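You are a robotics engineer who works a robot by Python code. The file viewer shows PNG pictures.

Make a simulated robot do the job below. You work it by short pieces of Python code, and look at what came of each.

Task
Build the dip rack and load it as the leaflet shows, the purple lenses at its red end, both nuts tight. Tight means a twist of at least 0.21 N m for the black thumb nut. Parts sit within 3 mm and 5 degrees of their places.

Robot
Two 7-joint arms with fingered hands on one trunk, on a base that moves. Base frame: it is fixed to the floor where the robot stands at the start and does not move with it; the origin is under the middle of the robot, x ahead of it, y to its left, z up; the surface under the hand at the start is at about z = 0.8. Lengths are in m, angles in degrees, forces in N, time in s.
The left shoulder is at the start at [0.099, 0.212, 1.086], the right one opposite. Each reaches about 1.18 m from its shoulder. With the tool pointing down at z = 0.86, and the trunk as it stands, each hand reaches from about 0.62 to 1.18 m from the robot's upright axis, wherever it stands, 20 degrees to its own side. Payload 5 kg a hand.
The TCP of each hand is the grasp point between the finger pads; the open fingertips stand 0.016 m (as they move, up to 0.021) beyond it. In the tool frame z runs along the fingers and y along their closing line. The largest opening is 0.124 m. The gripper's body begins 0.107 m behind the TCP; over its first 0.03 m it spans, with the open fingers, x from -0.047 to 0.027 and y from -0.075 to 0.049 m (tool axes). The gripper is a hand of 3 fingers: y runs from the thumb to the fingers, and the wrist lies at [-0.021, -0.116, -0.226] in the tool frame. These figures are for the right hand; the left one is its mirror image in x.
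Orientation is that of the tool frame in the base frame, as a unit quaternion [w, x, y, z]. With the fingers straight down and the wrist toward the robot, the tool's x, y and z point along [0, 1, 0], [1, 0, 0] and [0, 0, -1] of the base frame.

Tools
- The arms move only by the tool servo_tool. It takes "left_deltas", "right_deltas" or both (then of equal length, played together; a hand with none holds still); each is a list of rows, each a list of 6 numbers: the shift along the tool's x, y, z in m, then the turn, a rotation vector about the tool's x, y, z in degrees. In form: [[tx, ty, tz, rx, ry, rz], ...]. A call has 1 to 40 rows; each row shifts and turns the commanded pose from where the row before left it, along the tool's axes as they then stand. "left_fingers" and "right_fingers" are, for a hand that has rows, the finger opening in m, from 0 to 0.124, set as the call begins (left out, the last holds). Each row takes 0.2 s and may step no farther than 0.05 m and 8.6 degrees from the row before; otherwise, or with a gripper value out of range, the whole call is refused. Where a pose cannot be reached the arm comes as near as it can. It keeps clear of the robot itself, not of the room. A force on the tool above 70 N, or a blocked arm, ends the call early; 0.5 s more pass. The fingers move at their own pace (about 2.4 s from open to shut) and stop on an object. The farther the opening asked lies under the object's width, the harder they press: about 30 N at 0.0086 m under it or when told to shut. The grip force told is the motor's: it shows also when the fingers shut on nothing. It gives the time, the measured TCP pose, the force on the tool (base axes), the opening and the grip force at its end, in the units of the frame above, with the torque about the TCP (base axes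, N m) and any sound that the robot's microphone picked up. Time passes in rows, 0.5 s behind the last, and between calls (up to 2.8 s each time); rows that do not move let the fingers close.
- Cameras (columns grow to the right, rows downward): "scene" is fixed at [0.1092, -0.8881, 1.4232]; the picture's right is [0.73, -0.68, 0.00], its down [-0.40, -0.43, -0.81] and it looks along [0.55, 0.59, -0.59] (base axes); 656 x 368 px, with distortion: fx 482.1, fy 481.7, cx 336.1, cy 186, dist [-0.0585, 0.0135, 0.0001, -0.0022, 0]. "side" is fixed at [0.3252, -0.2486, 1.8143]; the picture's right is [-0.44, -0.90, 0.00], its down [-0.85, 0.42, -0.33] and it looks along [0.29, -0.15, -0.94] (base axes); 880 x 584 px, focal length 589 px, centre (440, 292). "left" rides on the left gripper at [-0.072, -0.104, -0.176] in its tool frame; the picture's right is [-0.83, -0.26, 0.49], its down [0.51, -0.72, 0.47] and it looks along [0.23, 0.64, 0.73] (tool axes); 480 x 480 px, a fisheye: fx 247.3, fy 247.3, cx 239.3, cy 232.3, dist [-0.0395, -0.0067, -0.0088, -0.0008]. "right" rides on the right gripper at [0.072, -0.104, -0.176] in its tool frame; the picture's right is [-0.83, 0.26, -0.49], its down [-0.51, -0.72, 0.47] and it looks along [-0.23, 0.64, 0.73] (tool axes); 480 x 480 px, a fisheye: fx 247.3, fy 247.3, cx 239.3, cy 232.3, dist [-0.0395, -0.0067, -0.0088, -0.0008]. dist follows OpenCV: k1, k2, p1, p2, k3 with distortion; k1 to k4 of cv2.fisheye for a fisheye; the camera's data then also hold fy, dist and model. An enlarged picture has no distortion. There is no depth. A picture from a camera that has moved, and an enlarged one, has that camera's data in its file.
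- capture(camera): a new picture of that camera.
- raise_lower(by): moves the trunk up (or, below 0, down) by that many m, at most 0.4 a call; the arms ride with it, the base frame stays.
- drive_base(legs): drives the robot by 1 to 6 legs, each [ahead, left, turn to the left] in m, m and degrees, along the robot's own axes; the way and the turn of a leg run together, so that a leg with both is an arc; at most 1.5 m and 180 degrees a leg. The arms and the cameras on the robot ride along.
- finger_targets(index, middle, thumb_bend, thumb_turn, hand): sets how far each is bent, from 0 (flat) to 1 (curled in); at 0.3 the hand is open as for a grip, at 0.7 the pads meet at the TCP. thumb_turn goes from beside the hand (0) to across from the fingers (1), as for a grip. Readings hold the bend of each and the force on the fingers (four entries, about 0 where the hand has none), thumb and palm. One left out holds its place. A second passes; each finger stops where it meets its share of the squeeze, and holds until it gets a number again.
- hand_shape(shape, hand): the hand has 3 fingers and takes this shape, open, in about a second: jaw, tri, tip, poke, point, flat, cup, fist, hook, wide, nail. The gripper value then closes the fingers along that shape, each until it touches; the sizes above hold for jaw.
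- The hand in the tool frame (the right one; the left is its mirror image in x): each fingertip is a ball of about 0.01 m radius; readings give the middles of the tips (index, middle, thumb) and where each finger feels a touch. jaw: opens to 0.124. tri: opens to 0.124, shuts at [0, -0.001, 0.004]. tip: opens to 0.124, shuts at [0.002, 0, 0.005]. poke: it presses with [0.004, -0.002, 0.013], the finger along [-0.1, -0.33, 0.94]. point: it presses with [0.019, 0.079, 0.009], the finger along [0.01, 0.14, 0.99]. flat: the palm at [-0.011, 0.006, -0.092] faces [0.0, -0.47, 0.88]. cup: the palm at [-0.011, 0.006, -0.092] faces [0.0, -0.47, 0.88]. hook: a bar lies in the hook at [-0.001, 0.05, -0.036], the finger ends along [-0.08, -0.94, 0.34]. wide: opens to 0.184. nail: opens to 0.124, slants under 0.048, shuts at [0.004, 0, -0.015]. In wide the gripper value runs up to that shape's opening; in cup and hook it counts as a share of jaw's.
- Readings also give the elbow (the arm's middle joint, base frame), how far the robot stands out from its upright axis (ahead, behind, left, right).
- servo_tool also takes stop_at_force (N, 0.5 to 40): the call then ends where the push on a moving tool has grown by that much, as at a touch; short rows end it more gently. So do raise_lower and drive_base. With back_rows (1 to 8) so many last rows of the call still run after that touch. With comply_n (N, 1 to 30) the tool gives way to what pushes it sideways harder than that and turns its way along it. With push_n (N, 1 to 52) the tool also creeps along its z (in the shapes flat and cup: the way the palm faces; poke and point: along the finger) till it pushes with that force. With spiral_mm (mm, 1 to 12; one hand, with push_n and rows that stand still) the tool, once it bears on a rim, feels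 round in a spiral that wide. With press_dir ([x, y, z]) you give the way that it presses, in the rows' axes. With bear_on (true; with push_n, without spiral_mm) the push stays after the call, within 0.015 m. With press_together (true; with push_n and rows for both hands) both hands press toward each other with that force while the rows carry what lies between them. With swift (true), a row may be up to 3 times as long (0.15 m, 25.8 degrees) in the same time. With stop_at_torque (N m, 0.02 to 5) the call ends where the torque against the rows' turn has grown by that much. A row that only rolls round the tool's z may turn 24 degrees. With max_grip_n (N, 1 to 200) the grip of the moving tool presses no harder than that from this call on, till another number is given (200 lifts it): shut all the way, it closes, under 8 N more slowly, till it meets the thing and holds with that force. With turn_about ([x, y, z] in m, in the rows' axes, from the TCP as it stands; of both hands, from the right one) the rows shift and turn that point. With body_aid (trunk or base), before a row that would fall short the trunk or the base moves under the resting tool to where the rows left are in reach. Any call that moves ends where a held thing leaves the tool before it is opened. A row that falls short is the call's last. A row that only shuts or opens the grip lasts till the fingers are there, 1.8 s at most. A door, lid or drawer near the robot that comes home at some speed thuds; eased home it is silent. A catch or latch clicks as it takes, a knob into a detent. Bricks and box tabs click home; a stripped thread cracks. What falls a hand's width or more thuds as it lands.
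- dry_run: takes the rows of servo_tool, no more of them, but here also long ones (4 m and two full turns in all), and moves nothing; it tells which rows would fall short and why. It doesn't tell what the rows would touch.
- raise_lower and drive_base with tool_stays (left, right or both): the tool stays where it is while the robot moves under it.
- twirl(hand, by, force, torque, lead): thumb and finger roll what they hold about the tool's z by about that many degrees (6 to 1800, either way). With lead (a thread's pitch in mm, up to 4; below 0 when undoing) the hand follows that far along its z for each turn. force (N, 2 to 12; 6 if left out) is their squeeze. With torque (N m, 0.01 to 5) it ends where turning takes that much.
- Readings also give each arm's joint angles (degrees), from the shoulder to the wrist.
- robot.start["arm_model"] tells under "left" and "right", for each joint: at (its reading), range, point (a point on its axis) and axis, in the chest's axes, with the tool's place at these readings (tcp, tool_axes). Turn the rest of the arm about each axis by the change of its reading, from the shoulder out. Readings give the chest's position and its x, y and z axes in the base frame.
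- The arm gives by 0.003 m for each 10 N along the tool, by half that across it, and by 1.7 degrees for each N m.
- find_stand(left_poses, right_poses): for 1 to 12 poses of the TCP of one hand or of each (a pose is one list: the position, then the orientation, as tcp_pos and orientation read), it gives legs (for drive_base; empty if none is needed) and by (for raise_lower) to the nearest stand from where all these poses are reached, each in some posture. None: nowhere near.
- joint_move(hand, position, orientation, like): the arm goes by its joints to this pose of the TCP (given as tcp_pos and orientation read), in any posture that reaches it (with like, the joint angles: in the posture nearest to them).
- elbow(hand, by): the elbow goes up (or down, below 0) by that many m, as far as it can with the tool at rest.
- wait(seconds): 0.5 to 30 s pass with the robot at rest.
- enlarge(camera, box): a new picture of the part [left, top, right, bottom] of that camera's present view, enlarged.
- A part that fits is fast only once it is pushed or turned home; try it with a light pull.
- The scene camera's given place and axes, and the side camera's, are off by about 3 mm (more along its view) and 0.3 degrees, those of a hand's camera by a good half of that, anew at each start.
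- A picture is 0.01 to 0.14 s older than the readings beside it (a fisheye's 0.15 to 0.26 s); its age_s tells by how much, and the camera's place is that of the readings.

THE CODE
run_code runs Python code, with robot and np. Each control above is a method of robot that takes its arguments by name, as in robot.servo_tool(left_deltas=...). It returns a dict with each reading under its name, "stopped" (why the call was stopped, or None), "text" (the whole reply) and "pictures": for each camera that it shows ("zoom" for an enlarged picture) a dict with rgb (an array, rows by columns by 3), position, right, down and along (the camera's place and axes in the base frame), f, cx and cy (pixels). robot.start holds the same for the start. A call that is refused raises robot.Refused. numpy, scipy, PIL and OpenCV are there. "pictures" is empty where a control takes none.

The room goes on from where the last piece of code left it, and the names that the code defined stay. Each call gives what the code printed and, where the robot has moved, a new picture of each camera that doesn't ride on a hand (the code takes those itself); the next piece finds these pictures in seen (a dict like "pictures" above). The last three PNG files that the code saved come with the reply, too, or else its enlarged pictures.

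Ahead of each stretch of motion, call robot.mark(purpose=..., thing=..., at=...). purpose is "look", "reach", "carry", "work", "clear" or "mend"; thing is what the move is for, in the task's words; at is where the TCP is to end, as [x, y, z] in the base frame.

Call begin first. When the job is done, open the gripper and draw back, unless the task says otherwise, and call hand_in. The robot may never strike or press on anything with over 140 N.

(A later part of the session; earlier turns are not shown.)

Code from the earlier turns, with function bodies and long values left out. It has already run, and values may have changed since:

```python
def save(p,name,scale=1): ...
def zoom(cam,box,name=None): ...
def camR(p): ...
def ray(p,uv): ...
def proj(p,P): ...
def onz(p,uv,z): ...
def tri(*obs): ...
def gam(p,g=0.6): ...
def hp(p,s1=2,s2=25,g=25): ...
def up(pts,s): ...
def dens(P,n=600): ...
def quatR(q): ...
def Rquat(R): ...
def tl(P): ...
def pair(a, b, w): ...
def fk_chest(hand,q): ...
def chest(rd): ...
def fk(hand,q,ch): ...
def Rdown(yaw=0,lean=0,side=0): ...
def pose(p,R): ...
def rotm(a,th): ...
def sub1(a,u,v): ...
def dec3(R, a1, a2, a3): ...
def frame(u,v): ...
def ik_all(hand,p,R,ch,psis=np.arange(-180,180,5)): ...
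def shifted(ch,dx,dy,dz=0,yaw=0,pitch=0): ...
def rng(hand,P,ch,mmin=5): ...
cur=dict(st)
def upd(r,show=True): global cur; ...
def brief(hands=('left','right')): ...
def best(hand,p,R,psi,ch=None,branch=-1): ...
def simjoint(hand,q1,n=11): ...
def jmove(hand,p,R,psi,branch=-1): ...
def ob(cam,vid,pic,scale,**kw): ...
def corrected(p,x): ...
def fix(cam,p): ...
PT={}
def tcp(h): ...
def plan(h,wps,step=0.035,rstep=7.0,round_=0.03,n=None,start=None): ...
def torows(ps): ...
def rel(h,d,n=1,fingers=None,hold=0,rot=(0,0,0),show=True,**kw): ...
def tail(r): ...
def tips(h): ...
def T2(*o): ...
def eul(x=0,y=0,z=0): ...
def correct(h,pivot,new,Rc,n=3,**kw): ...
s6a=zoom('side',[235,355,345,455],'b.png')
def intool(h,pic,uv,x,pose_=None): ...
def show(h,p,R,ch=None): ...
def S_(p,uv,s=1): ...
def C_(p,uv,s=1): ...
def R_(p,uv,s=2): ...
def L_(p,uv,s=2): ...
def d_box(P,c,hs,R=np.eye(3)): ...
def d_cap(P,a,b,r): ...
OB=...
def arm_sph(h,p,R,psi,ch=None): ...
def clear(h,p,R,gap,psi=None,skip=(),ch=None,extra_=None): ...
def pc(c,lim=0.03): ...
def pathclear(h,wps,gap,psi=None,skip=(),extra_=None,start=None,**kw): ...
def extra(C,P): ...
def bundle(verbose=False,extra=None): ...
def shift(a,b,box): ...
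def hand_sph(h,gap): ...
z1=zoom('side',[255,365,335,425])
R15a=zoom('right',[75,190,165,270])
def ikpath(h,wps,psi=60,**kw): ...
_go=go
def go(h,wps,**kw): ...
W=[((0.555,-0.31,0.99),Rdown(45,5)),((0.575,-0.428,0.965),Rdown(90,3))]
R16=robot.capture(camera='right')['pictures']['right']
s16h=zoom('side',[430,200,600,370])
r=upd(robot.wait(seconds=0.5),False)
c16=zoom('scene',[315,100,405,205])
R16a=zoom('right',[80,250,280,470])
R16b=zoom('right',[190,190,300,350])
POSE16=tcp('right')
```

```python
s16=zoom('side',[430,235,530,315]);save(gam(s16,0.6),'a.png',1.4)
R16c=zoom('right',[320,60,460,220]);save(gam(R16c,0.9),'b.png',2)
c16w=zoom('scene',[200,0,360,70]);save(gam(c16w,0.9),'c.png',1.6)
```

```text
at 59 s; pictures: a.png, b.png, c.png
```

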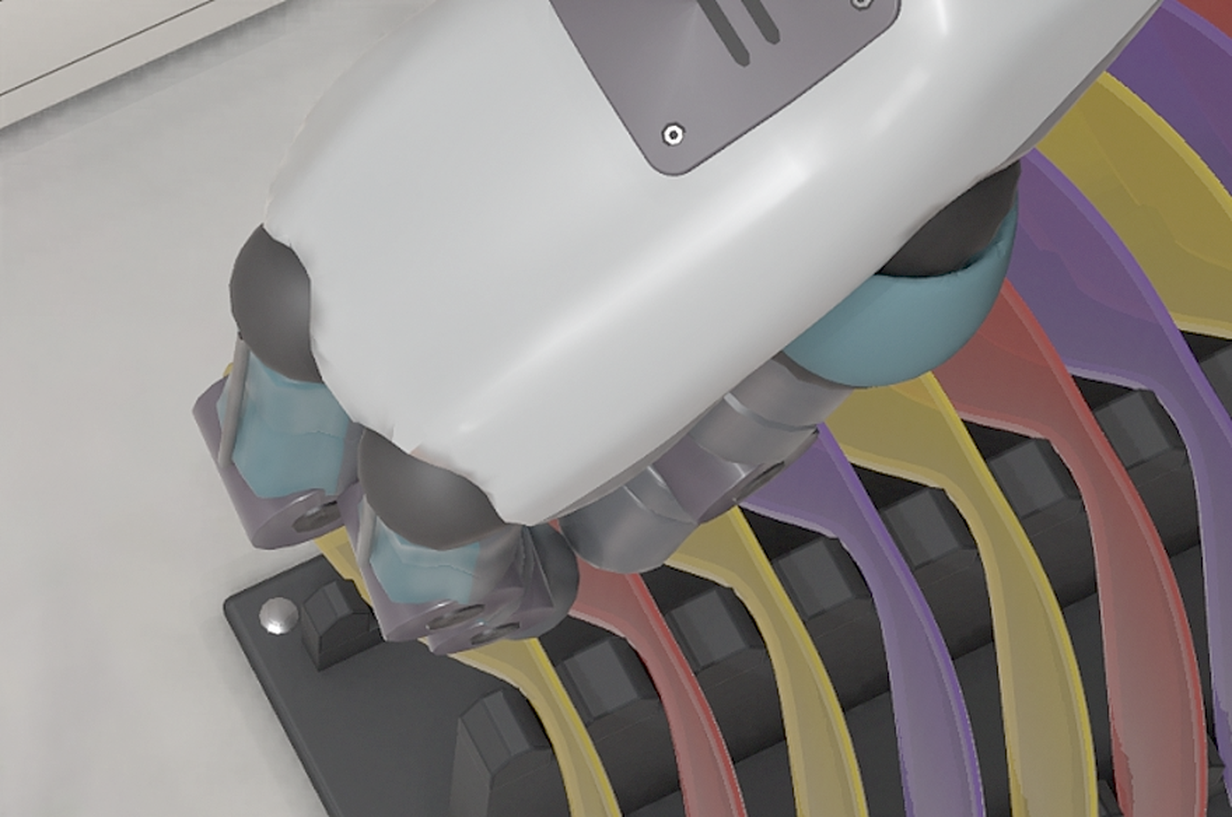

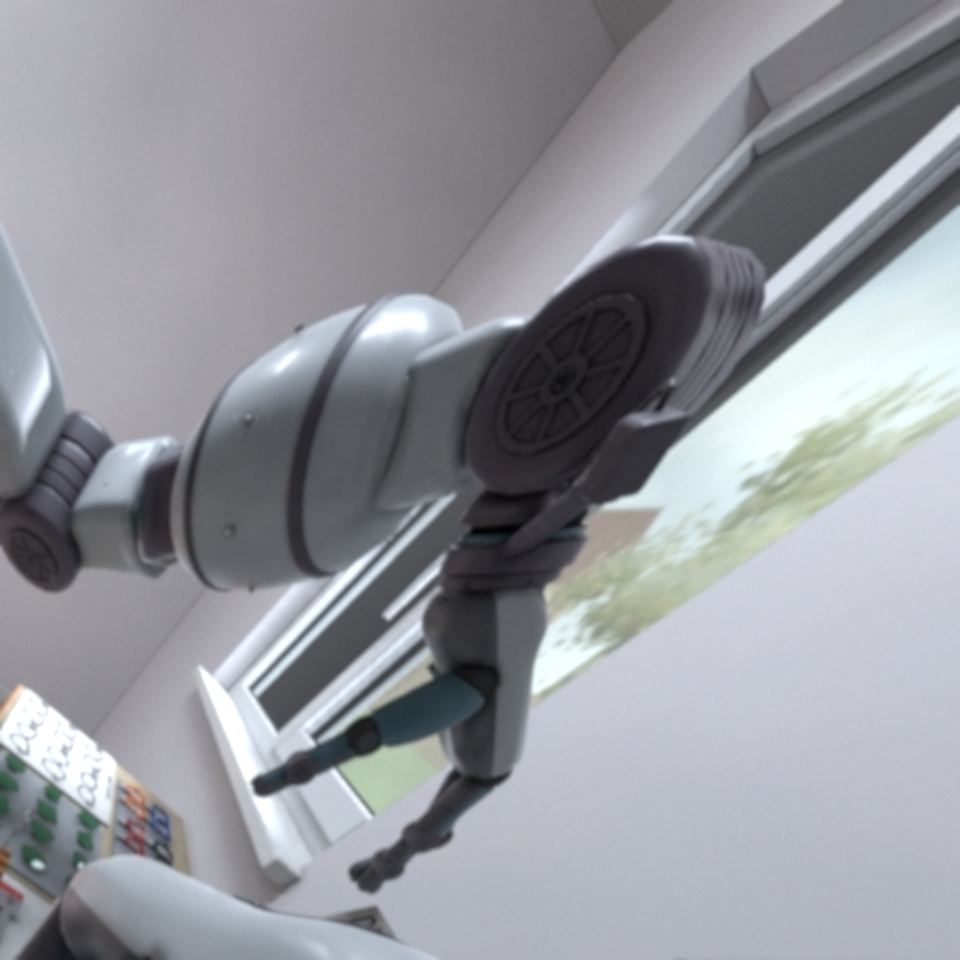

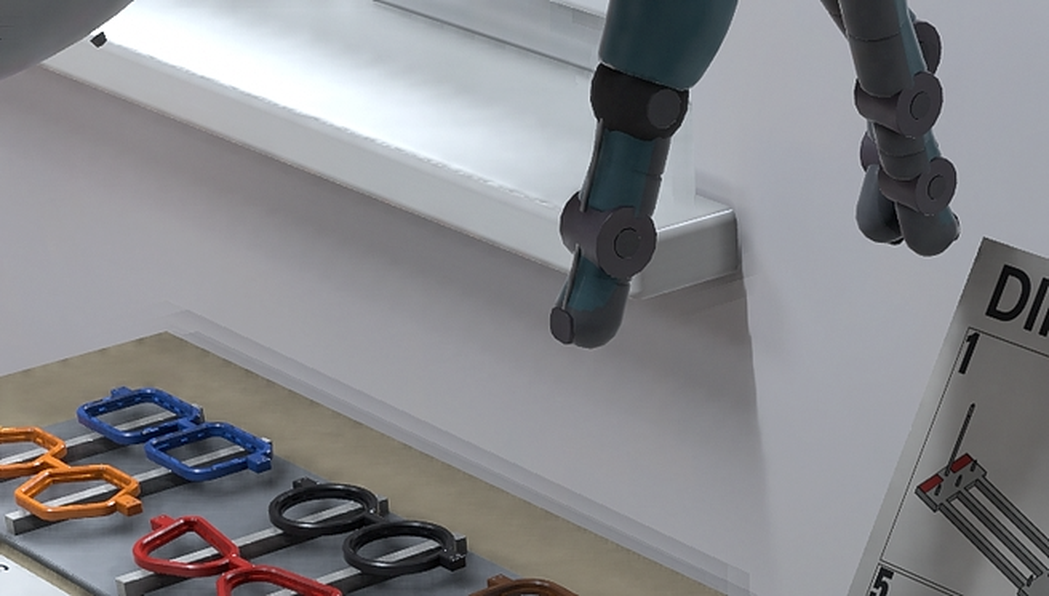

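```python
p,R=POSE16
for k,a,b in(('idxPIP',(455,617),(519,386)),('idxDIP',(495,632),(563,517)),('thIP',(757,483),(719,577))):
    X,e=T2(S_(s16,a,1.4),C_(c16,b,2.2));print(k,R.T@(X-p),e)
for k,uv,xs in(('midPIP',(318,516),(-0.004,-0.002)),):
    for x in xs:
        o,d=ray(fix('side',s16),up(uv,1.4));o=R.T@(o-p);d=R.T@d;print(k,o+d*(x-o[0])/d[0])
o,d=ray(fix('scene',c16),up((680,412),2.2));o=R.T@(o-p);d=R.T@d;print('midDIP',o+d*(-0.002-o[0])/d[0])
for k,t in enumerate(cur['right_fingertips']):
    P=p+R@np.array(t);print(k,(proj(fix('scene',c16),P)+.5)*2.2,(proj(fix('side',s16),P)+.5)*1.4,(proj(fix('right',R16b),P)+.5)*2)
sw=zoom('side',[0,195,50,265]);save(gam(sw,0.9),'a.png')
print('sill wall corner top',T2(C_(c16w,(737,208),1.6),R_(R16c,(312,858))))
print('sill front bottom',T2(C_(c16w,(636,298),1.6),R_(R16c,(277,884))))
```

```text
idxPIP [ 0.0188  0.0322 -0.0412] [np.float64(0.12), np.float64(0.12)]
idxDIP [ 0.015   0.0209 -0.012 ] [np.float64(0.06), np.float64(0.06)]
thIP [ 0.0132 -0.0229 -0.0203] [np.float64(0.16), np.float64(0.16)]
midPIP [-0.004   0.0424 -0.0389]
midPIP [-0.002   0.0439 -0.0452]
midDIP [-0.002   0.0052 -0.0397]
0 [[636.9635 583.2179]] [[515.8545 574.3154]] [[425.3271 479.3973]]
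1 [[754.2917 343.975 ]] [[587.4649 288.4645]] [[731.7543 461.9847]]
2 [[720.9765 619.5519]] [[633.7393 493.577 ]] [[410.098  605.0139]]
sill wall corner top (array([0.9253, 0.0885, 1.0262]), [np.float64(0.76), np.float64(0.76)])
sill front bottom (array([1.0537, 0.3007, 0.9161]), [np.float64(14.84), np.float64(14.84)])
at 59 s; pictures: a.png
```

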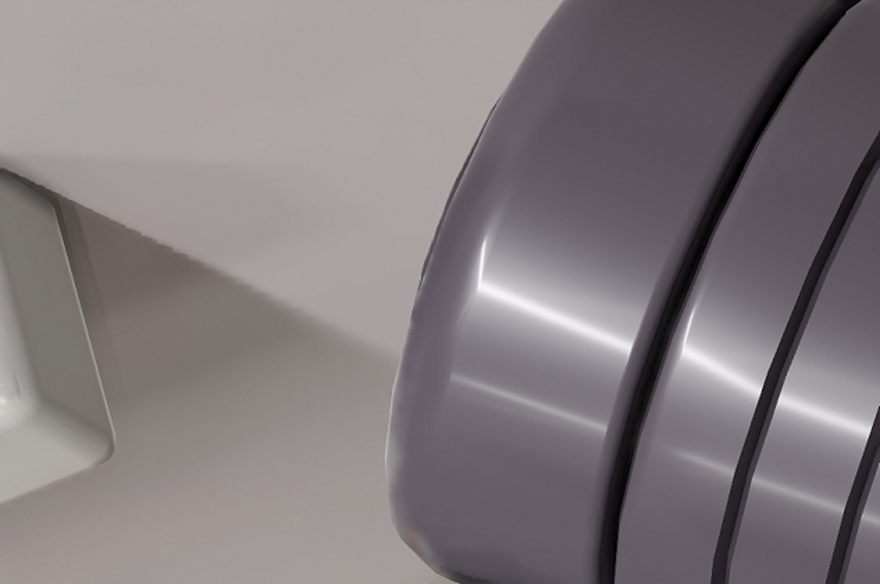

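```python
print('sill wall bottom',T2(C_(c16w,(742,270),1.6),S_(sw,(57,203))))
print('sill front bottom',T2(C_(c16w,(636,298),1.6),S_(sw,(114,452))))
print('sill wall top',T2(C_(c16w,(737,208),1.6),S_(sw,(0,168))))
```

```text
sill wall bottom (array([1.0209, 0.2006, 0.9528]), [np.float64(0.34), np.float64(0.34)])
sill front bottom (array([0.9614, 0.2023, 0.9537]), [np.float64(0.39), np.float64(0.39)])
sill wall top (array([1.0096, 0.1918, 0.9843]), [np.float64(2.17), np.float64(2.17)])
at 59 s; pictures: none, as the robot has not moved
```

```python
OB['wall']=lambda P:1.018-P[:,0]
OB['sill']=lambda P:d_box(P,(0.99,0.8,0.968),(0.03,0.6,0.016))
SHAPE={'left':'tip','right':'tip'}
def hand_sph(h,gap):
    yt=gap/2+0.0097;f=lambda ys:np.interp(yt,[0.009,0.013,0.028,0.071],ys);tp=SHAPE[h]=='tip'
    idx=[(0.003 if tp else 0.008,yt,0.005,0.0102),(0.004 if tp else 0.010,f([.020,.023,.034,.066]),f([-.012,-.012,-.013,-.016]),0.0098),(0.007 if tp else .012,f([.031,.033,.040,.056]),-0.042,0.0115),(0.012,0.030,-0.085,0.015)]
    mid=[(-0.013,-0.004,-0.056,0.0102),(-0.014,0.007,-0.040,0.0098),(-0.015,0.043,-0.042,0.0115),(-0.018,0.037,-0.085,0.016)] if tp else \
        [(-0.016,yt,0.005,0.0102),(-0.015,f([.029,.032,.046,.079]),f([-.008,-.009,-.011,-.017]),0.0098),(-0.015,f([.046,.048,.057,.077]),f([-.037,-.038,-.042,-.050]),0.0115),(-0.018,0.037,-0.085,0.016)]
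    ch_=[idx,mid,
         [(0,-yt-.001,0.003,0.0105),(0.001,-f([.021,.025,.041,.066]),-0.021,0.0115),(0.003,-f([.039,.041,.052,.053]),-0.056,0.015),(0.004,-0.046,-0.10,0.024)],
         [(-0.010,0.020,-0.102,0.028),(-0.012,-0.01,-0.128,0.034),(-0.018,-0.05,-0.157,0.038),(-0.021,-0.083,-0.182,0.04),(-0.021,-0.116,-0.226,0.058)],
         [(0.01,-0.085,-0.18,0.012),(0.06,-0.10,-0.18,0.012),(0.074,-0.108,-0.182,0.022)]]
    out=[];nm=[]
    for name,c in zip(('index','middle','thumb','palm','cam'),ch_):
        c=np.array(c)
        for i in range(len(c)-1):
            for t in np.linspace(0,1,5)[(0 if i==0 else 1):]: out.append(c[i]*(1-t)+c[i+1]*t);nm.append('%s%.1f'%(name,i+t))
    out=np.array(out)
    if h=='left': out[:,0]*=-1
    return out,nm
del OB['handle']
OB['handle']=lambda P:np.minimum.reduce([d_cap(P,(0.81,-0.599,0.853),(0.89,-0.6055,0.853),0.0078),d_cap(P,(0.765,-0.596,0.853),(0.935,-0.609,0.853),0.004),d_cap(P,(0.7537,-0.595,0.8),(0.7537,-0.595,0.845),0.004),d_cap(P,(0.9484,-0.6097,0.8),(0.9484,-0.6097,0.845),0.004)])
RgL=Rdown(-83,6);pgL=np.array([0.8417,-0.059,0.8225])
WL=[((0.775,-0.04,1.04),Rdown(-25,3)),((0.80,-0.015,0.95),Rdown(-78,8)),((0.8417,-0.04,0.885),Rdown(-83,8))]
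pathclear('left',WL[:1],0.12,60);pathclear('left',WL[1:],0.06,60,start=WL[0]);pathclear('left',[((0.8417,-0.058,0.85),RgL),(pgL,RgL)],0.022,60,start=WL[-1])
print(ikpath('left',WL));go('left',WL,dry=True)
for lean in(8,11,14): print(lean,pc(clear('left',(0.618,-0.177,0.839),Rdown(-173,lean),0.008,110),0.05))
```

```text
leaflet 18(index0.0@0)
leaflet 11(index2.0@25)
leaflet 5(index3.0@4), table 6(thumb0.0@8), plate 12(index0.0@8)
21.73879641606979
16 every row is in reach
left fingertips at the last pose, as now bent (base frame): [[0.84, -0.111, 0.891], [0.865, -0.108, 0.89], [0.832, 0.031, 0.873]]
8 tall -2(middle2.0), table 23(thumb0.0), leaflet 38(palm4.0), sp2 46(thumb2.5)
11 tall 1(middle2.0), table 22(thumb0.0), leaflet 25(palm4.0), sp2 44(thumb2.5)
14 tall 3(middle2.0), leaflet 12(palm4.0), table 22(thumb0.0), sp2 42(thumb2.5)
at 59 s; pictures: scene, side
```

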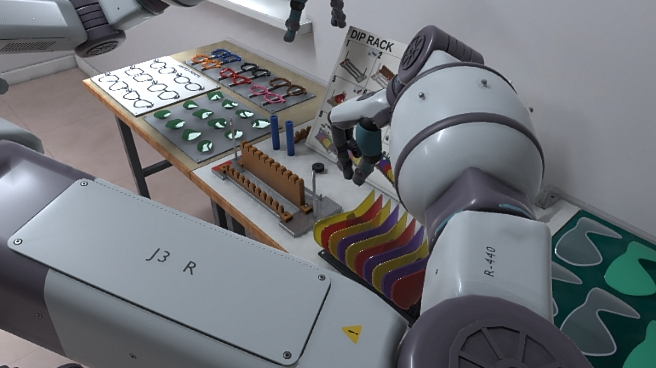

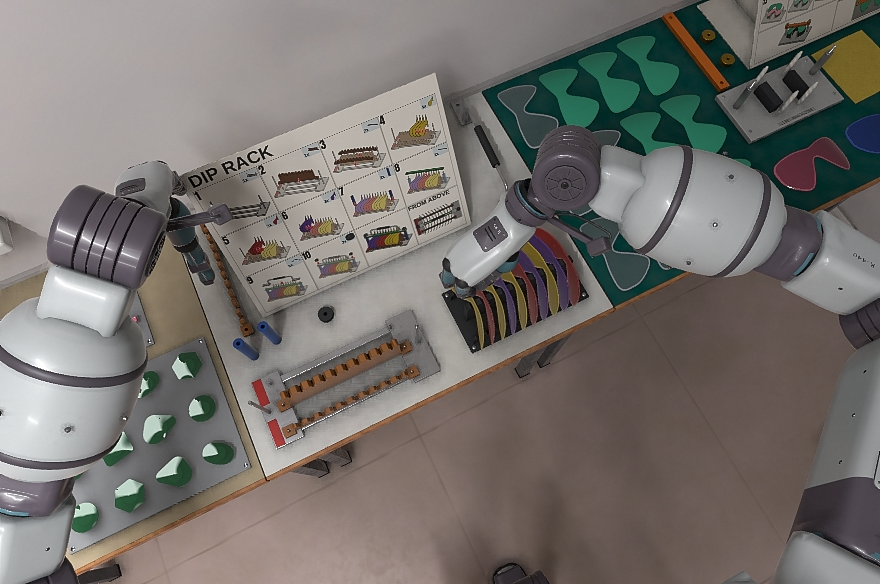

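```python
WL=[((0.775,-0.035,1.04),Rdown(-25,3)),((0.805,0.0,0.95),Rdown(-78,8)),((0.8417,-0.032,0.878),Rdown(-83,9))]
pathclear('left',WL[1:],0.06,60,start=WL[0])
robot.mark(purpose='reach',thing='low comb',at=[0.8417,-0.059,0.8225])
r=upd(robot.hand_shape(shape='tip',hand='left'),False)
r=go('left',WL,fingers=0.02,step=0.03,rstep=6.5,hold=2)
tips('left')
L1=robot.capture(camera='left')['pictures']['left'];save(gam(L1,0.8),'a.png',2)
s17=zoom('side',[130,170,290,370],'b.png')
```

```text
leaflet 21(index2.0@25)
t 64.0 stopped: None | base [-0.0308, -0.2179, 0.3] chest [0.0223, -0.2168, 1.2595] 26.3
left [0.8413, -0.0317, 0.8768] [0.08, 0.995, 0.061, 0.004] F [-0.5, -0.1, 0.5] M [-0.01, -0.02, -0.01] gap 0.0215 grip 0.0 tip
    q [83.4, 29.5, -42.5, 60.2, 93.2, -80.1, -68.0] elbow [0.4128, 0.2107, 1.0379]
   >> ['left_mean force: [0.48, 0.39, -0.09]', 'right_mean force: [0.24, -0.45, -0.54]']
left tips tool [[-0.0016, 0.0183, 0.0054], [0.0128, -0.0042, -0.0572], [-0.0002, -0.0216, 0.0031]] 
   base [[0.842, -0.0507, 0.8744], [0.8525, -0.0169, 0.9326], [0.8385, -0.0111, 0.8703]] forces [0.0, 0.1, 0.1, 0.0, 0.0, 0.0]
at 64 s; pictures: scene, side, a.png, b.png
```

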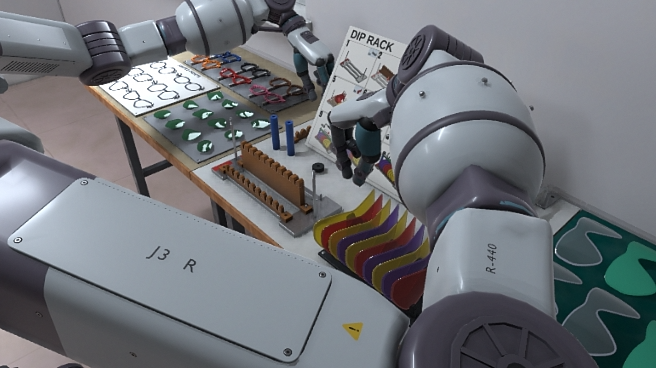

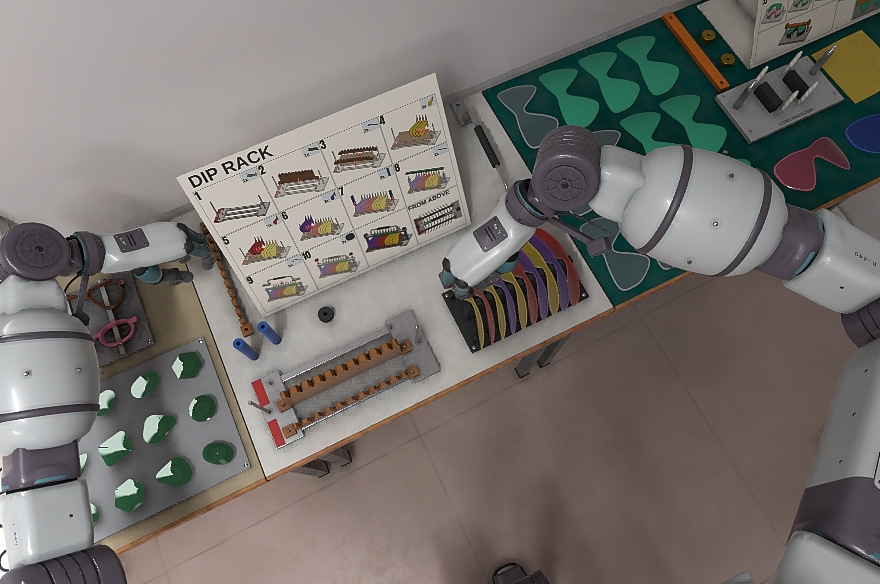

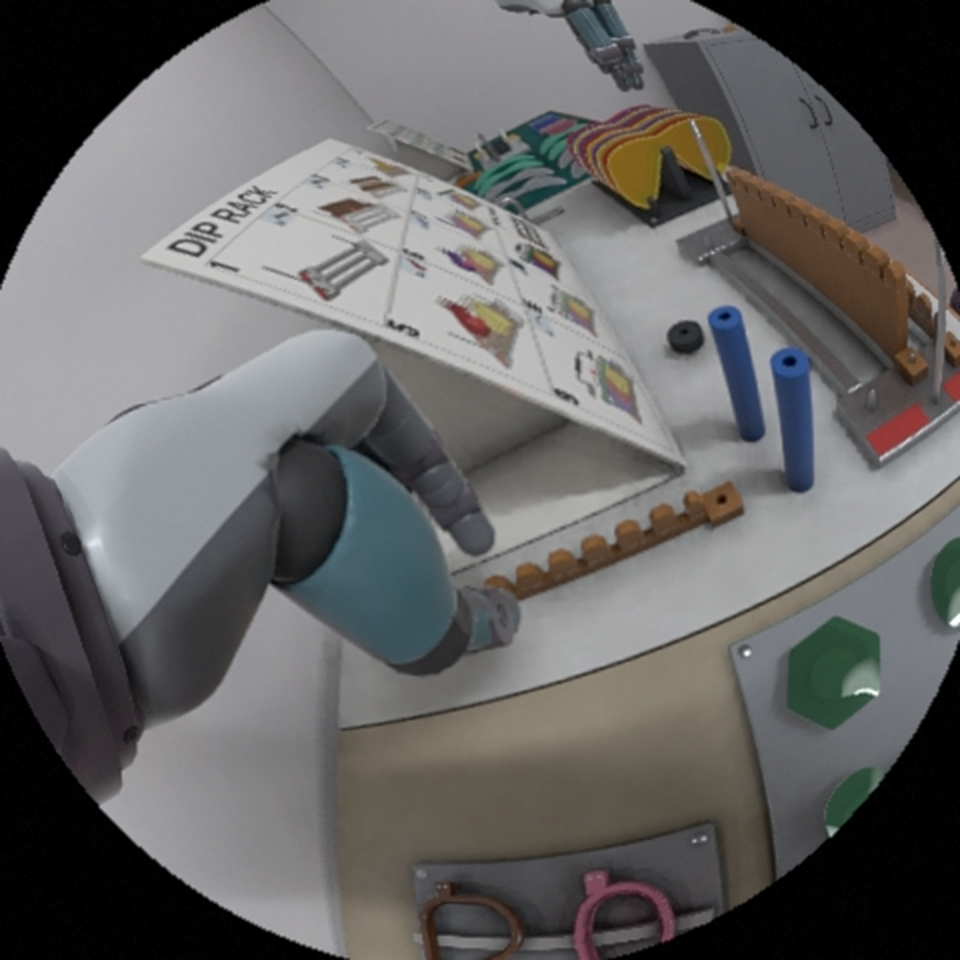

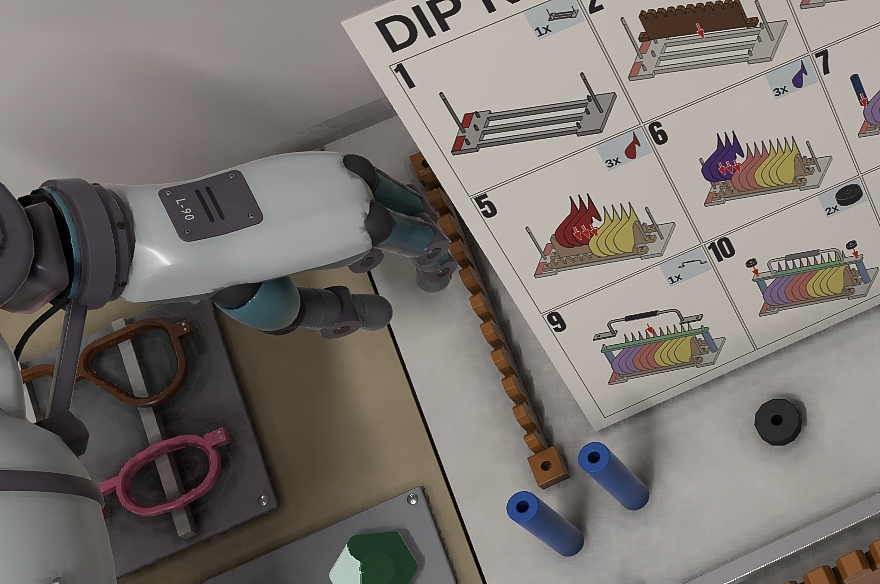

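```python
L1a=zoom('left',[320,140,450,270]);save(gam(L1a,0.8),'a.png',2)
L1b=zoom('left',[275,40,385,150]);save(gam(L1b,0.7),'b.png',2)
L1c=zoom('left',[225,220,385,320]);save(gam(L1c,0.8),'c.png',2)
```

```text
at 64 s; pictures: a.png, b.png, c.png
```

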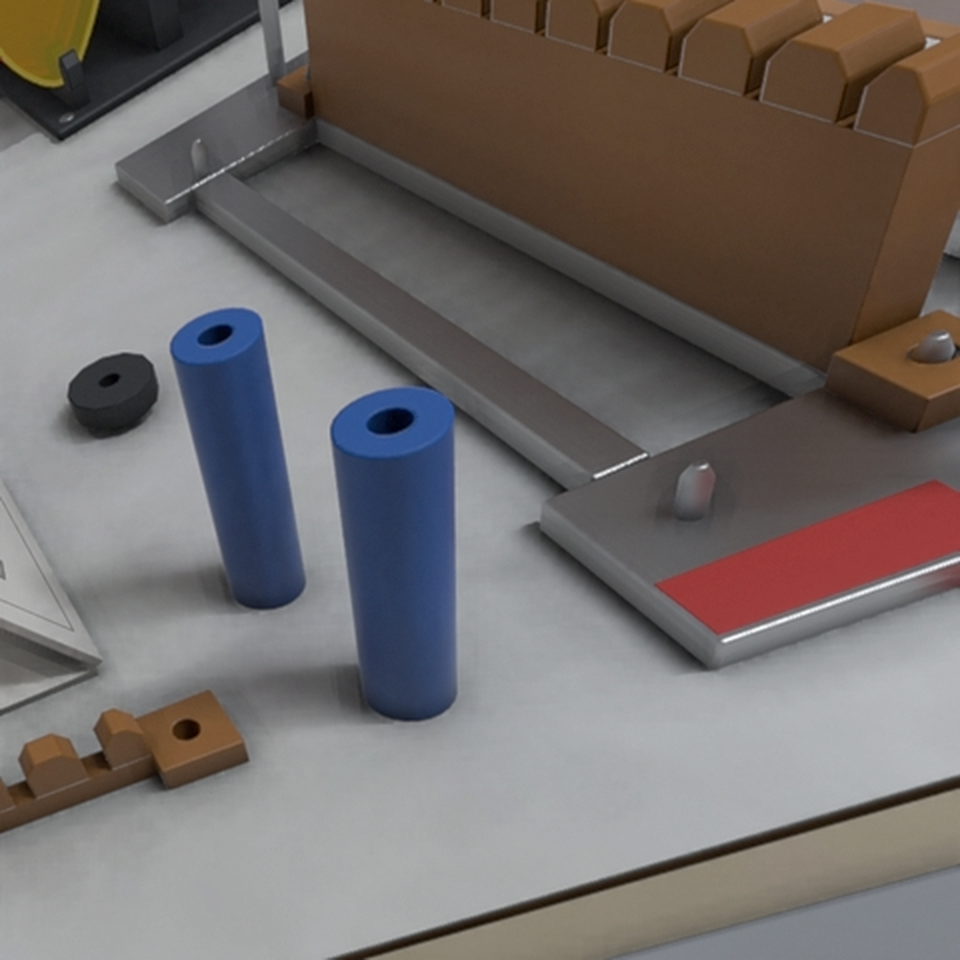

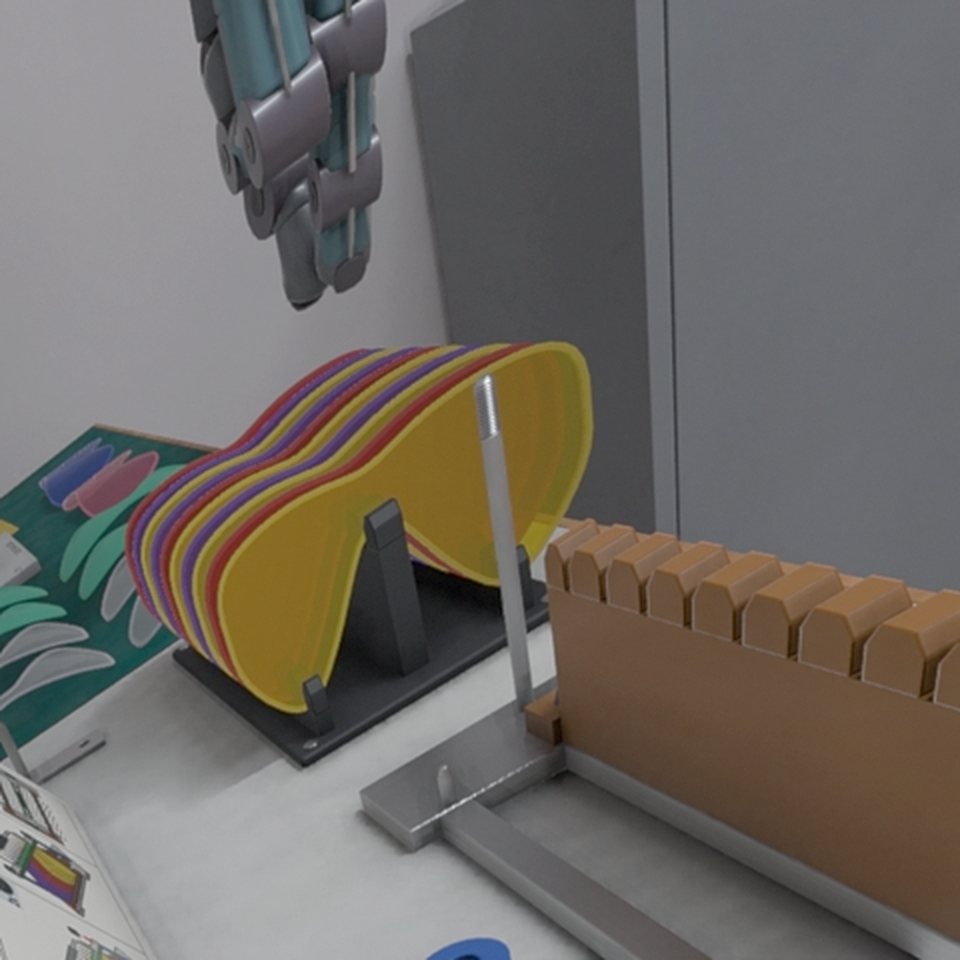

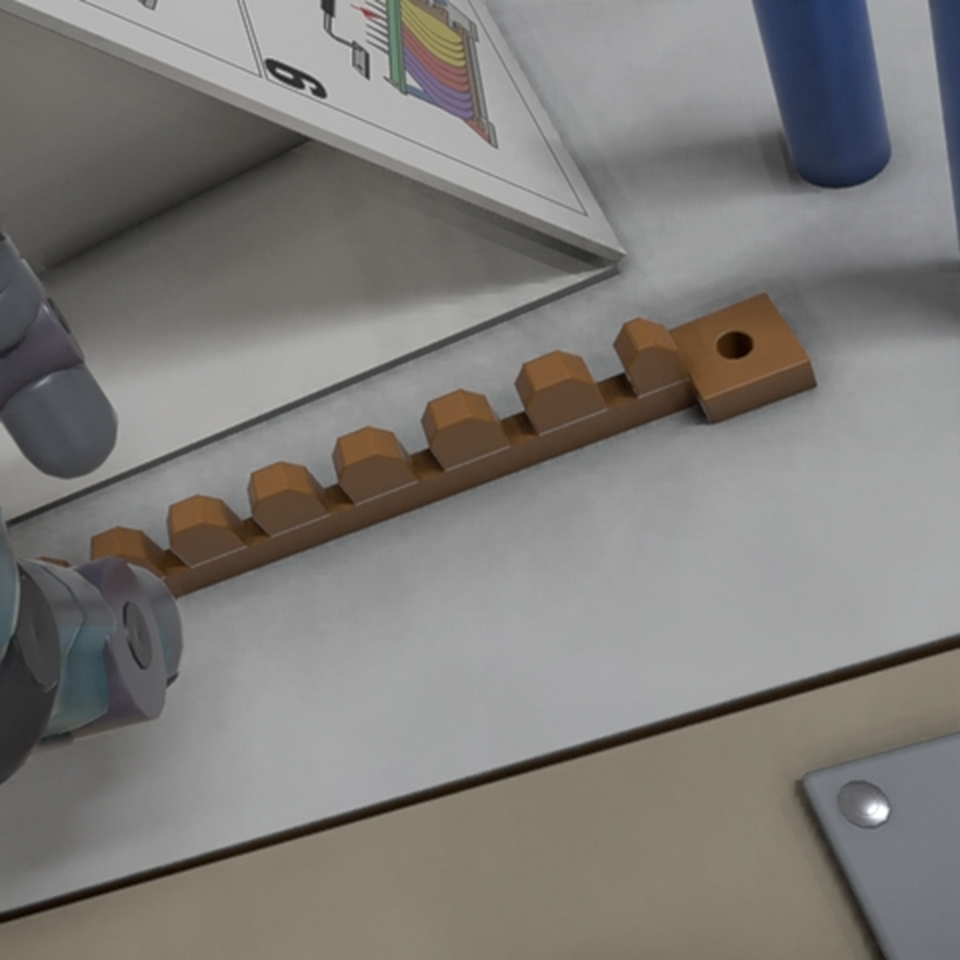

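```python
ob('left','L1',L1a,2,sp1=(390,420),sp2=(217,334),nut1=(109,379),lowLn=(186,729),pinLf=(702,466),pinRf=(198,141),scLf=(67,118),cLfo=(719,639),cLfi=(542,505),cRfo=(117,165),cRfi=(165,203))
ob('left','L1',L1b,2,rodR=(484,379),scLf=(310,744),pinRf=(444,767),hdN=(92,741))
ob('left','L1',L1c,2,lowLn=(735,345))
ob('right','R16',R16b,2,pinRn=(174,233),pinRm=(297,328),cRno=(36,354),cRni=(112,226))
ob('right','R16',R16a,2,scRn=(447,661),hdN=(831,612))
bundle(True,extra)
print([onz(fix('left',L1c),up(uv,2),0.8253) for uv in((640,328),(553,361),(458,400),(368,437),(281,472),(199,505),(120,537))])
```

```text
side [-0.2  1.7 -4.4] [ 0.08 -0.29 -0.06]
scene [2.2 1.8 0.2] [-0.24 -0.14  0.09]
left [-1.5 -1.4  2.8] [ 0.04 -0.01 -0.1 ]
right [ 1.2 -1.1 -2.7] [ 0.02 -0.03 -0.09]
L0 [ 0. -0. -0.] [0.02 0.03 0.02]; L1 [-0.2 -0.1  0.1] [-0.   -0.03 -0.05]; R0 [-0.   0.3 -0. ] [-0.06 -0.01 -0.01]; R1 [ 0.5 -0.2 -0.1] [0.08 0.02 0.04]; R11 [ 0.1 -0.1  0.6] [ 0.03  0.   -0.02]; R16 [ 0.2 -0.3 -0.1] [0.04 0.02 0.  ]; R2 [ 0.4 -2.7  0.4] [-0.2  -0.07 -0.04]; R3 [-0.4  0.2 -0.3] [-0.01 -0.05 -0.02]; R4 [ 0.8 -0.6 -2.7] [0.26 0.17 0.  ]; R5 [-0.3 -2.3  0.2] [-0.31  0.07  0.32]; R6 [-0.1  0.   0. ] [-0.   -0.01 -0.01]; R7 [-0.7  0.1  1. ] [0.33 0.23 0.09]; R8 [ 0.1 -0.1 -0.2] [-0.01  0.01  0.01]
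cLfi [ 0.6355 -0.0833  0.8095]; cLfo [ 0.6358 -0.0342  0.81  ]; cLni [ 0.5131 -0.082   0.8098]; cLno [ 0.5132 -0.0336  0.8099]; cRfi [ 0.635  -0.2879  0.8097]; cRfo [ 0.6351 -0.3366  0.8097]; cRni [ 0.5121 -0.2874  0.8099]; cRno [ 0.5123 -0.3362  0.8096]; hdF [ 0.9896 -0.6118  0.8043]; hdN [ 0.711  -0.5911  0.8043]; lowLn [ 0.7295 -0.0591  0.8104]; lowRn [ 0.7337 -0.5468  0.8104]; nut1 [ 0.6927 -0.1964  0.8147]; pinLf [ 0.6191 -0.0642  0.8248]; pinLm [ 0.5742 -0.0718  0.8248]; pinLn [ 0.5294 -0.0641  0.8247]; pinRf [ 0.6184 -0.2905  0.8249]; pinRm [ 0.5735 -0.2976  0.8249]; pinRn [ 0.5283 -0.2901  0.8249]; rodL [ 0.5742 -0.0448  0.9203]; rodR [ 0.5735 -0.3246  0.9204]; scLf [ 0.6302 -0.4077  0.8069]; scLn [ 0.5221 -0.4072  0.8069]; scRf [ 0.6294 -0.6315  0.8068]; scRn [ 0.5213 -0.6311  0.8068]; sp1 [ 0.6818 -0.0538  0.8877]; sp2 [ 0.691  -0.0994  0.8877]; tallL [ 0.6962 -0.2701  0.8104]; tallR [ 0.6991 -0.496   0.8104]; big [('scene', None, 'rodL', array([ 1.1, -2.9])), ('left', 'L0', 'cRfi', array([2.6, 0.9])), ('left', 'L0', 'cRfo', array([3.8, 1.5])), ('left', 'L1', 'hdN', array([-3.3,  1.1])), ('right', 'R16', 'cRno', array([ 1.6, -3. ]))] rms 0.6879922480183431
[array([ 0.7438, -0.06  ,  0.8253]), array([ 0.7607, -0.0604,  0.8253]), array([ 0.7803, -0.0602,  0.8253]), array([ 0.7998, -0.0601,  0.8253]), array([ 0.8196, -0.06  ,  0.8253]), array([ 0.8392, -0.06  ,  0.8253]), array([ 0.8591, -0.06  ,  0.8253])]
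at 64 s; pictures: none, as the robot has not moved
```

```python
RgL=Rdown(-85,5);pgL=np.array([0.8428,-0.0605,0.8225])
W=[((0.8428,-0.056,0.847),Rdown(-85,7)),(pgL,RgL)]
pathclear('left',W,0.021,60,round_=0.01)
r=go('left',W,step=0.012,round_=0.01,stop_at_force=3)
r=rel('left',(0,0,0),fingers=0.0,hold=2,max_grip_n=20)
tips('left')
L2=zoom('left',[150,190,400,380]);save(gam(L2,0.8),'a.png',2)
s18=zoom('side',[170,200,290,360],'b.png')
```

```text
table 7(thumb0.0@7), leaflet 9(index3.0@4), plate 11(index0.0@7)
t 67.0 stopped: None | base [-0.0308, -0.2179, 0.3] chest [0.0216, -0.2166, 1.2602] 26.2
left [0.8434, -0.0604, 0.8225] [0.045, 0.998, 0.042, 0.002] F [0.4, -0.1, -0.3] M [-0.02, 0.02, -0.01] gap 0.0215 grip 0.1 tip
    q [83.0, 26.1, -46.5, 56.6, 90.2, -78.0, -70.6] elbow [0.421, 0.1819, 1.0312]
t 69.2 stopped: None | base [-0.0308, -0.218, 0.3] chest [0.0216, -0.2165, 1.2602] 26.2
left [0.8434, -0.0605, 0.8228] [0.045, 0.998, 0.042, 0.003] F [0.1, -0.3, 0.7] M [0.01, 0.02, -0.02] gap 0.0061 grip 20.0 tip
    q [83.0, 26.1, -46.5, 56.7, 90.2, -78.0, -70.6] elbow [0.421, 0.1819, 1.0312]
   >> ['left_mean force: [0.09, -0.13, 0.06]', 'left_touch: [[-0.0027, 0.0054, 0.0038], -, [-0.0014, -0.0023, 0.0027]]', 'right_mean force: [0.0, -0.02, -0.01]']
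left tips tool [[-0.0049, 0.011, 0.0045], [0.0132, -0.0049, -0.0681], [0.0, -0.0105, 0.0031]] 
   base [[0.8395, -0.0722, 0.8193], [0.8555, -0.0484, 0.8902], [0.8426, -0.0504, 0.8188]] forces [16.1, 0.0, 0.0, 0.0, 16.2, 0.0]
at 69 s; pictures: scene, side, a.png, b.png
```

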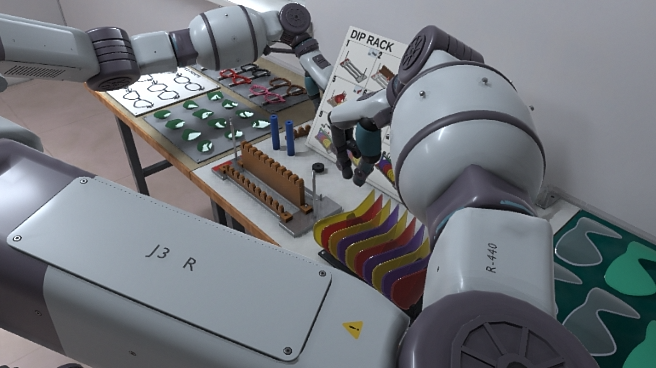

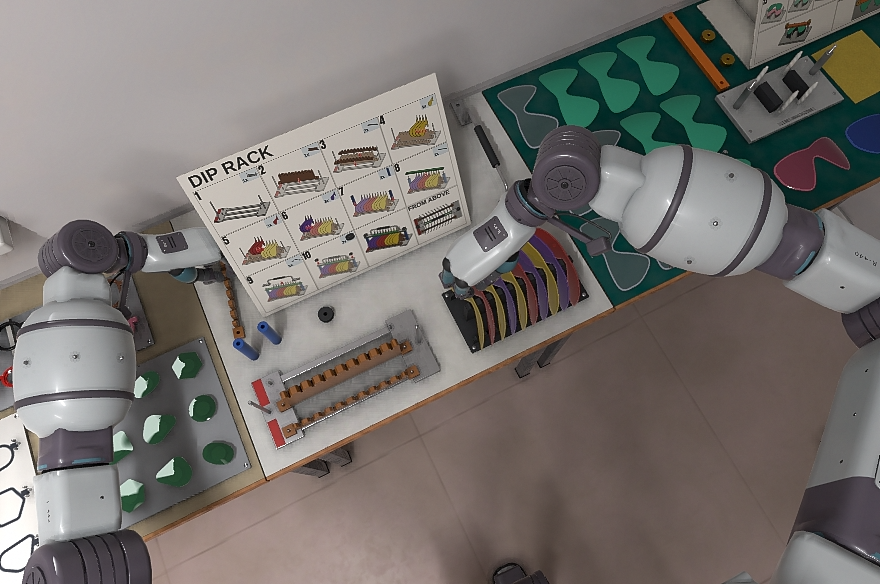

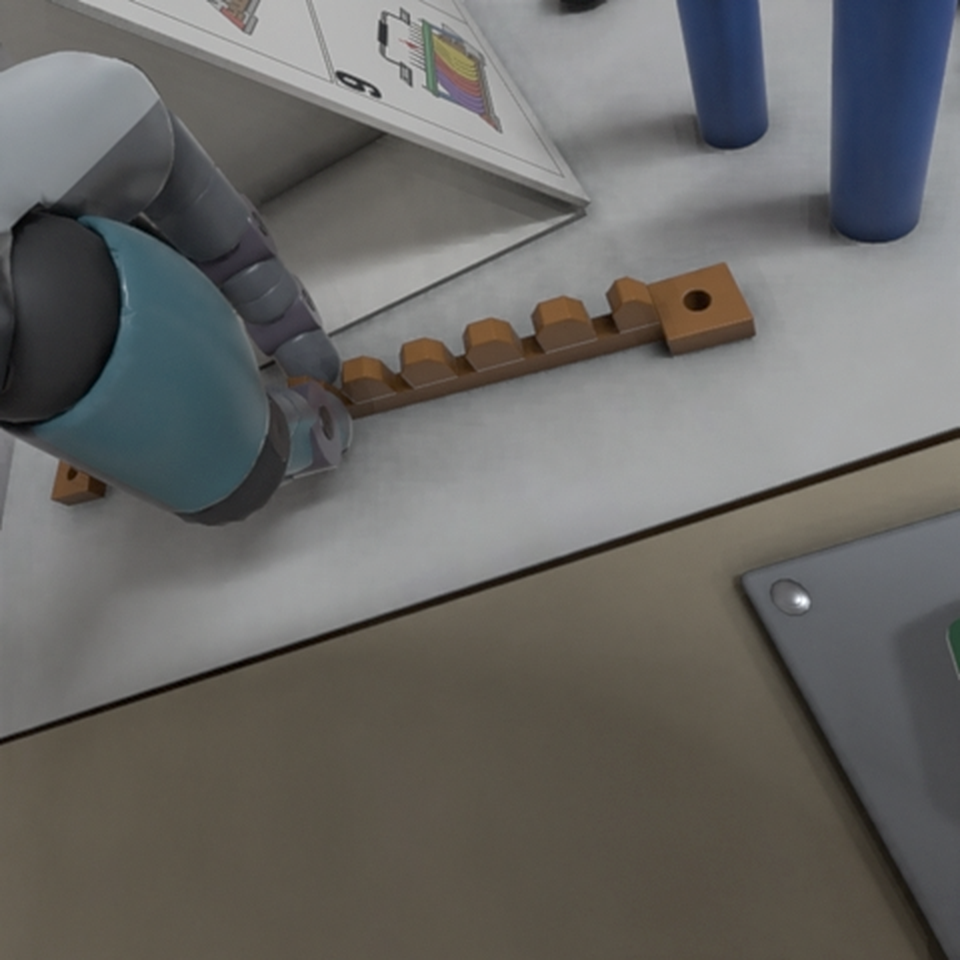

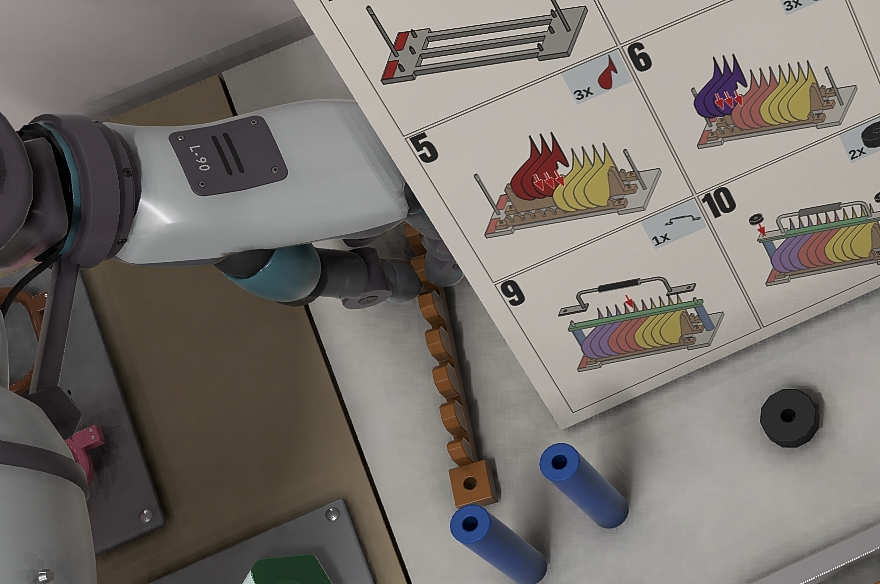

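```python
hN=T2(S_(s18,(470,483)),L_(L2,(697,300)));hF=onz(fix('left',L2),up((71,474),2),0.8104);print(hN,hF,np.linalg.norm(hN[0]-hF))
p,R=tcp('left');hN=hN[0];u=hF-hN;u[2]=0;u/=np.linalg.norm(u);hF=hN+u*0.2262;yaw0=np.degrees(np.arctan2(u[1],u[0]));print(yaw0)
HN_t=R.T@(hN-p);HF_t=R.T@(hF-p);print(HN_t,HF_t)
v=PT['pinRf']-PT['pinLf'];yaw1=np.degrees(np.arctan2(v[1],v[0]));PF=(PT['pinRf']+PT['pinLf'])/2
Rp=eul(0,6,0)@eul(0,0,yaw1-yaw0)@R
tgt=np.array([PF[0]+0.001,PF[1],0.847])-Rp@((HN_t+HF_t)/2);print(tgt,Rp)
load=np.array([np.r_[HN_t+(HF_t-HN_t)*t+[0,0,-0.002],0.013] for t in np.linspace(0,1,16)])
Rm=lambda yaw,lean:Rdown(yaw,lean)
W=[(p+(0,0.008,0.03),R),((0.84,-0.02,0.90),Rm(-85,8)),((0.80,0.0,0.96),Rm(-85,8)),((0.68,-0.03,0.985),Rm(-105,6)),((0.625,-0.13,0.97),Rm(-150,8)),(tgt+(0.006,0,0.07),Rp),(tgt,Rp)]
for psi in(70,100): pathclear('left',W,0.006,psi,extra_=load,skip=('table',),round_=0.04)
go('left',W,step=0.03,round_=0.04,dry=True)
```

```text
(array([ 0.7307, -0.0454,  0.8125]), [np.float64(0.8), np.float64(0.8)]) [ 0.955  -0.0817  0.8104] 0.22725552501772447
-9.197250149489697
[-0.1111 -0.0253  0.0078] [0.1084 0.0292 0.0132]
[ 0.6239 -0.1779  0.8569] [[ 0.2384 -0.9523 -0.1906]
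 [-0.9709 -0.2383 -0.0237]
 [-0.0228  0.1907 -0.9814]]
plate 8(load@0), leaflet 8(index3.0@3), tall 13(index1.2@53), rods 23(load@43), sp1 27(load@0)
plate 8(load@0), leaflet 8(index3.0@3), tall 13(index1.2@53), rods 23(load@43), sp1 27(load@0)
23 every row is in reach
left fingertips at the last pose, as now bent (base frame): [[0.61, -0.177, 0.855], [0.644, -0.189, 0.923], [0.632, -0.176, 0.853]]
at 69 s; pictures: scene, side
```

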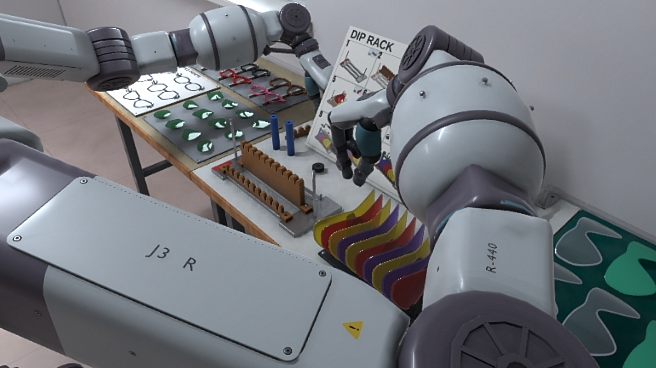

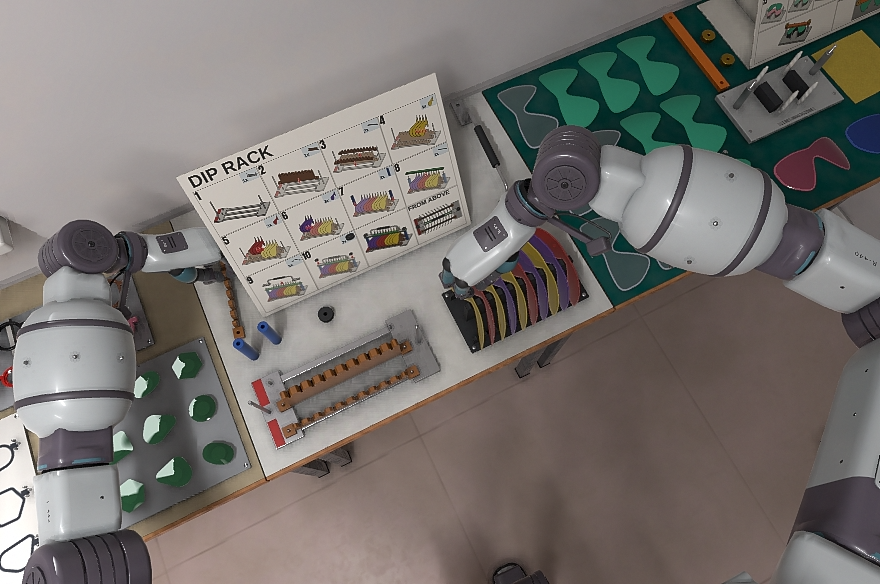

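```python
W[0]=(p+(0,0.013,0.026),R);W[1]=((0.84,-0.012,0.895),Rm(-85,8))
pathclear('left',W,0.006,80,extra_=load,skip=('table',),round_=0.04)
robot.mark(purpose='carry',thing='low comb',at=[tgt[0],tgt[1],0.838])
r=go('left',W,step=0.028,rstep=6.5,round_=0.04,hold=2)
tips('left')
L3=zoom('left',[150,190,400,380]);save(gam(L3,0.8),'a.png',2)
s19=zoom('side',[245,295,455,445],'b.png');c19=zoom('scene',[215,115,355,235]);save(gam(c19,0.7),'c.png',1.8)
```

```text
plate 8(load@0), leaflet 12(index3.0@2), tall 13(index1.2@53), rods 23(load@43), sp1 27(load@0)
t 74.5 stopped: None | base [-0.0308, -0.218, 0.3] chest [0.0214, -0.2167, 1.2604] 26.1
left [0.622, -0.1774, 0.8583] [0.069, 0.784, -0.612, -0.069] F [0.1, 0.0, 0.4] M [0.02, 0.01, -0.01] gap 0.0062 grip 20.1 tip
    q [99.8, 22.8, -87.2, 72.7, 119.7, -104.2, -112.6] elbow [0.4769, 0.1476, 1.1239]
   >> ['left_mean force: [0.12, -0.02, -1.12]', 'left_touch: [[-0.0046, 0.0056, 0.0039], -, [-0.0034, -0.002, 0.0046]]', 'right_mean force: [0.12, 0.04, 0.08]']
left tips tool [[-0.0049, 0.011, 0.0045], [0.0122, -0.0034, -0.0703], [-0.0026, -0.01, 0.0035]] 
   base [[0.6095, -0.1754, 0.8561], [0.6417, -0.1868, 0.9263], [0.6302, -0.1726, 0.853]] forces [16.9, 0.0, 0.0, 0.0, 17.0, 0.1]
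at 75 s; pictures: scene, side, a.png, b.png, c.png
```

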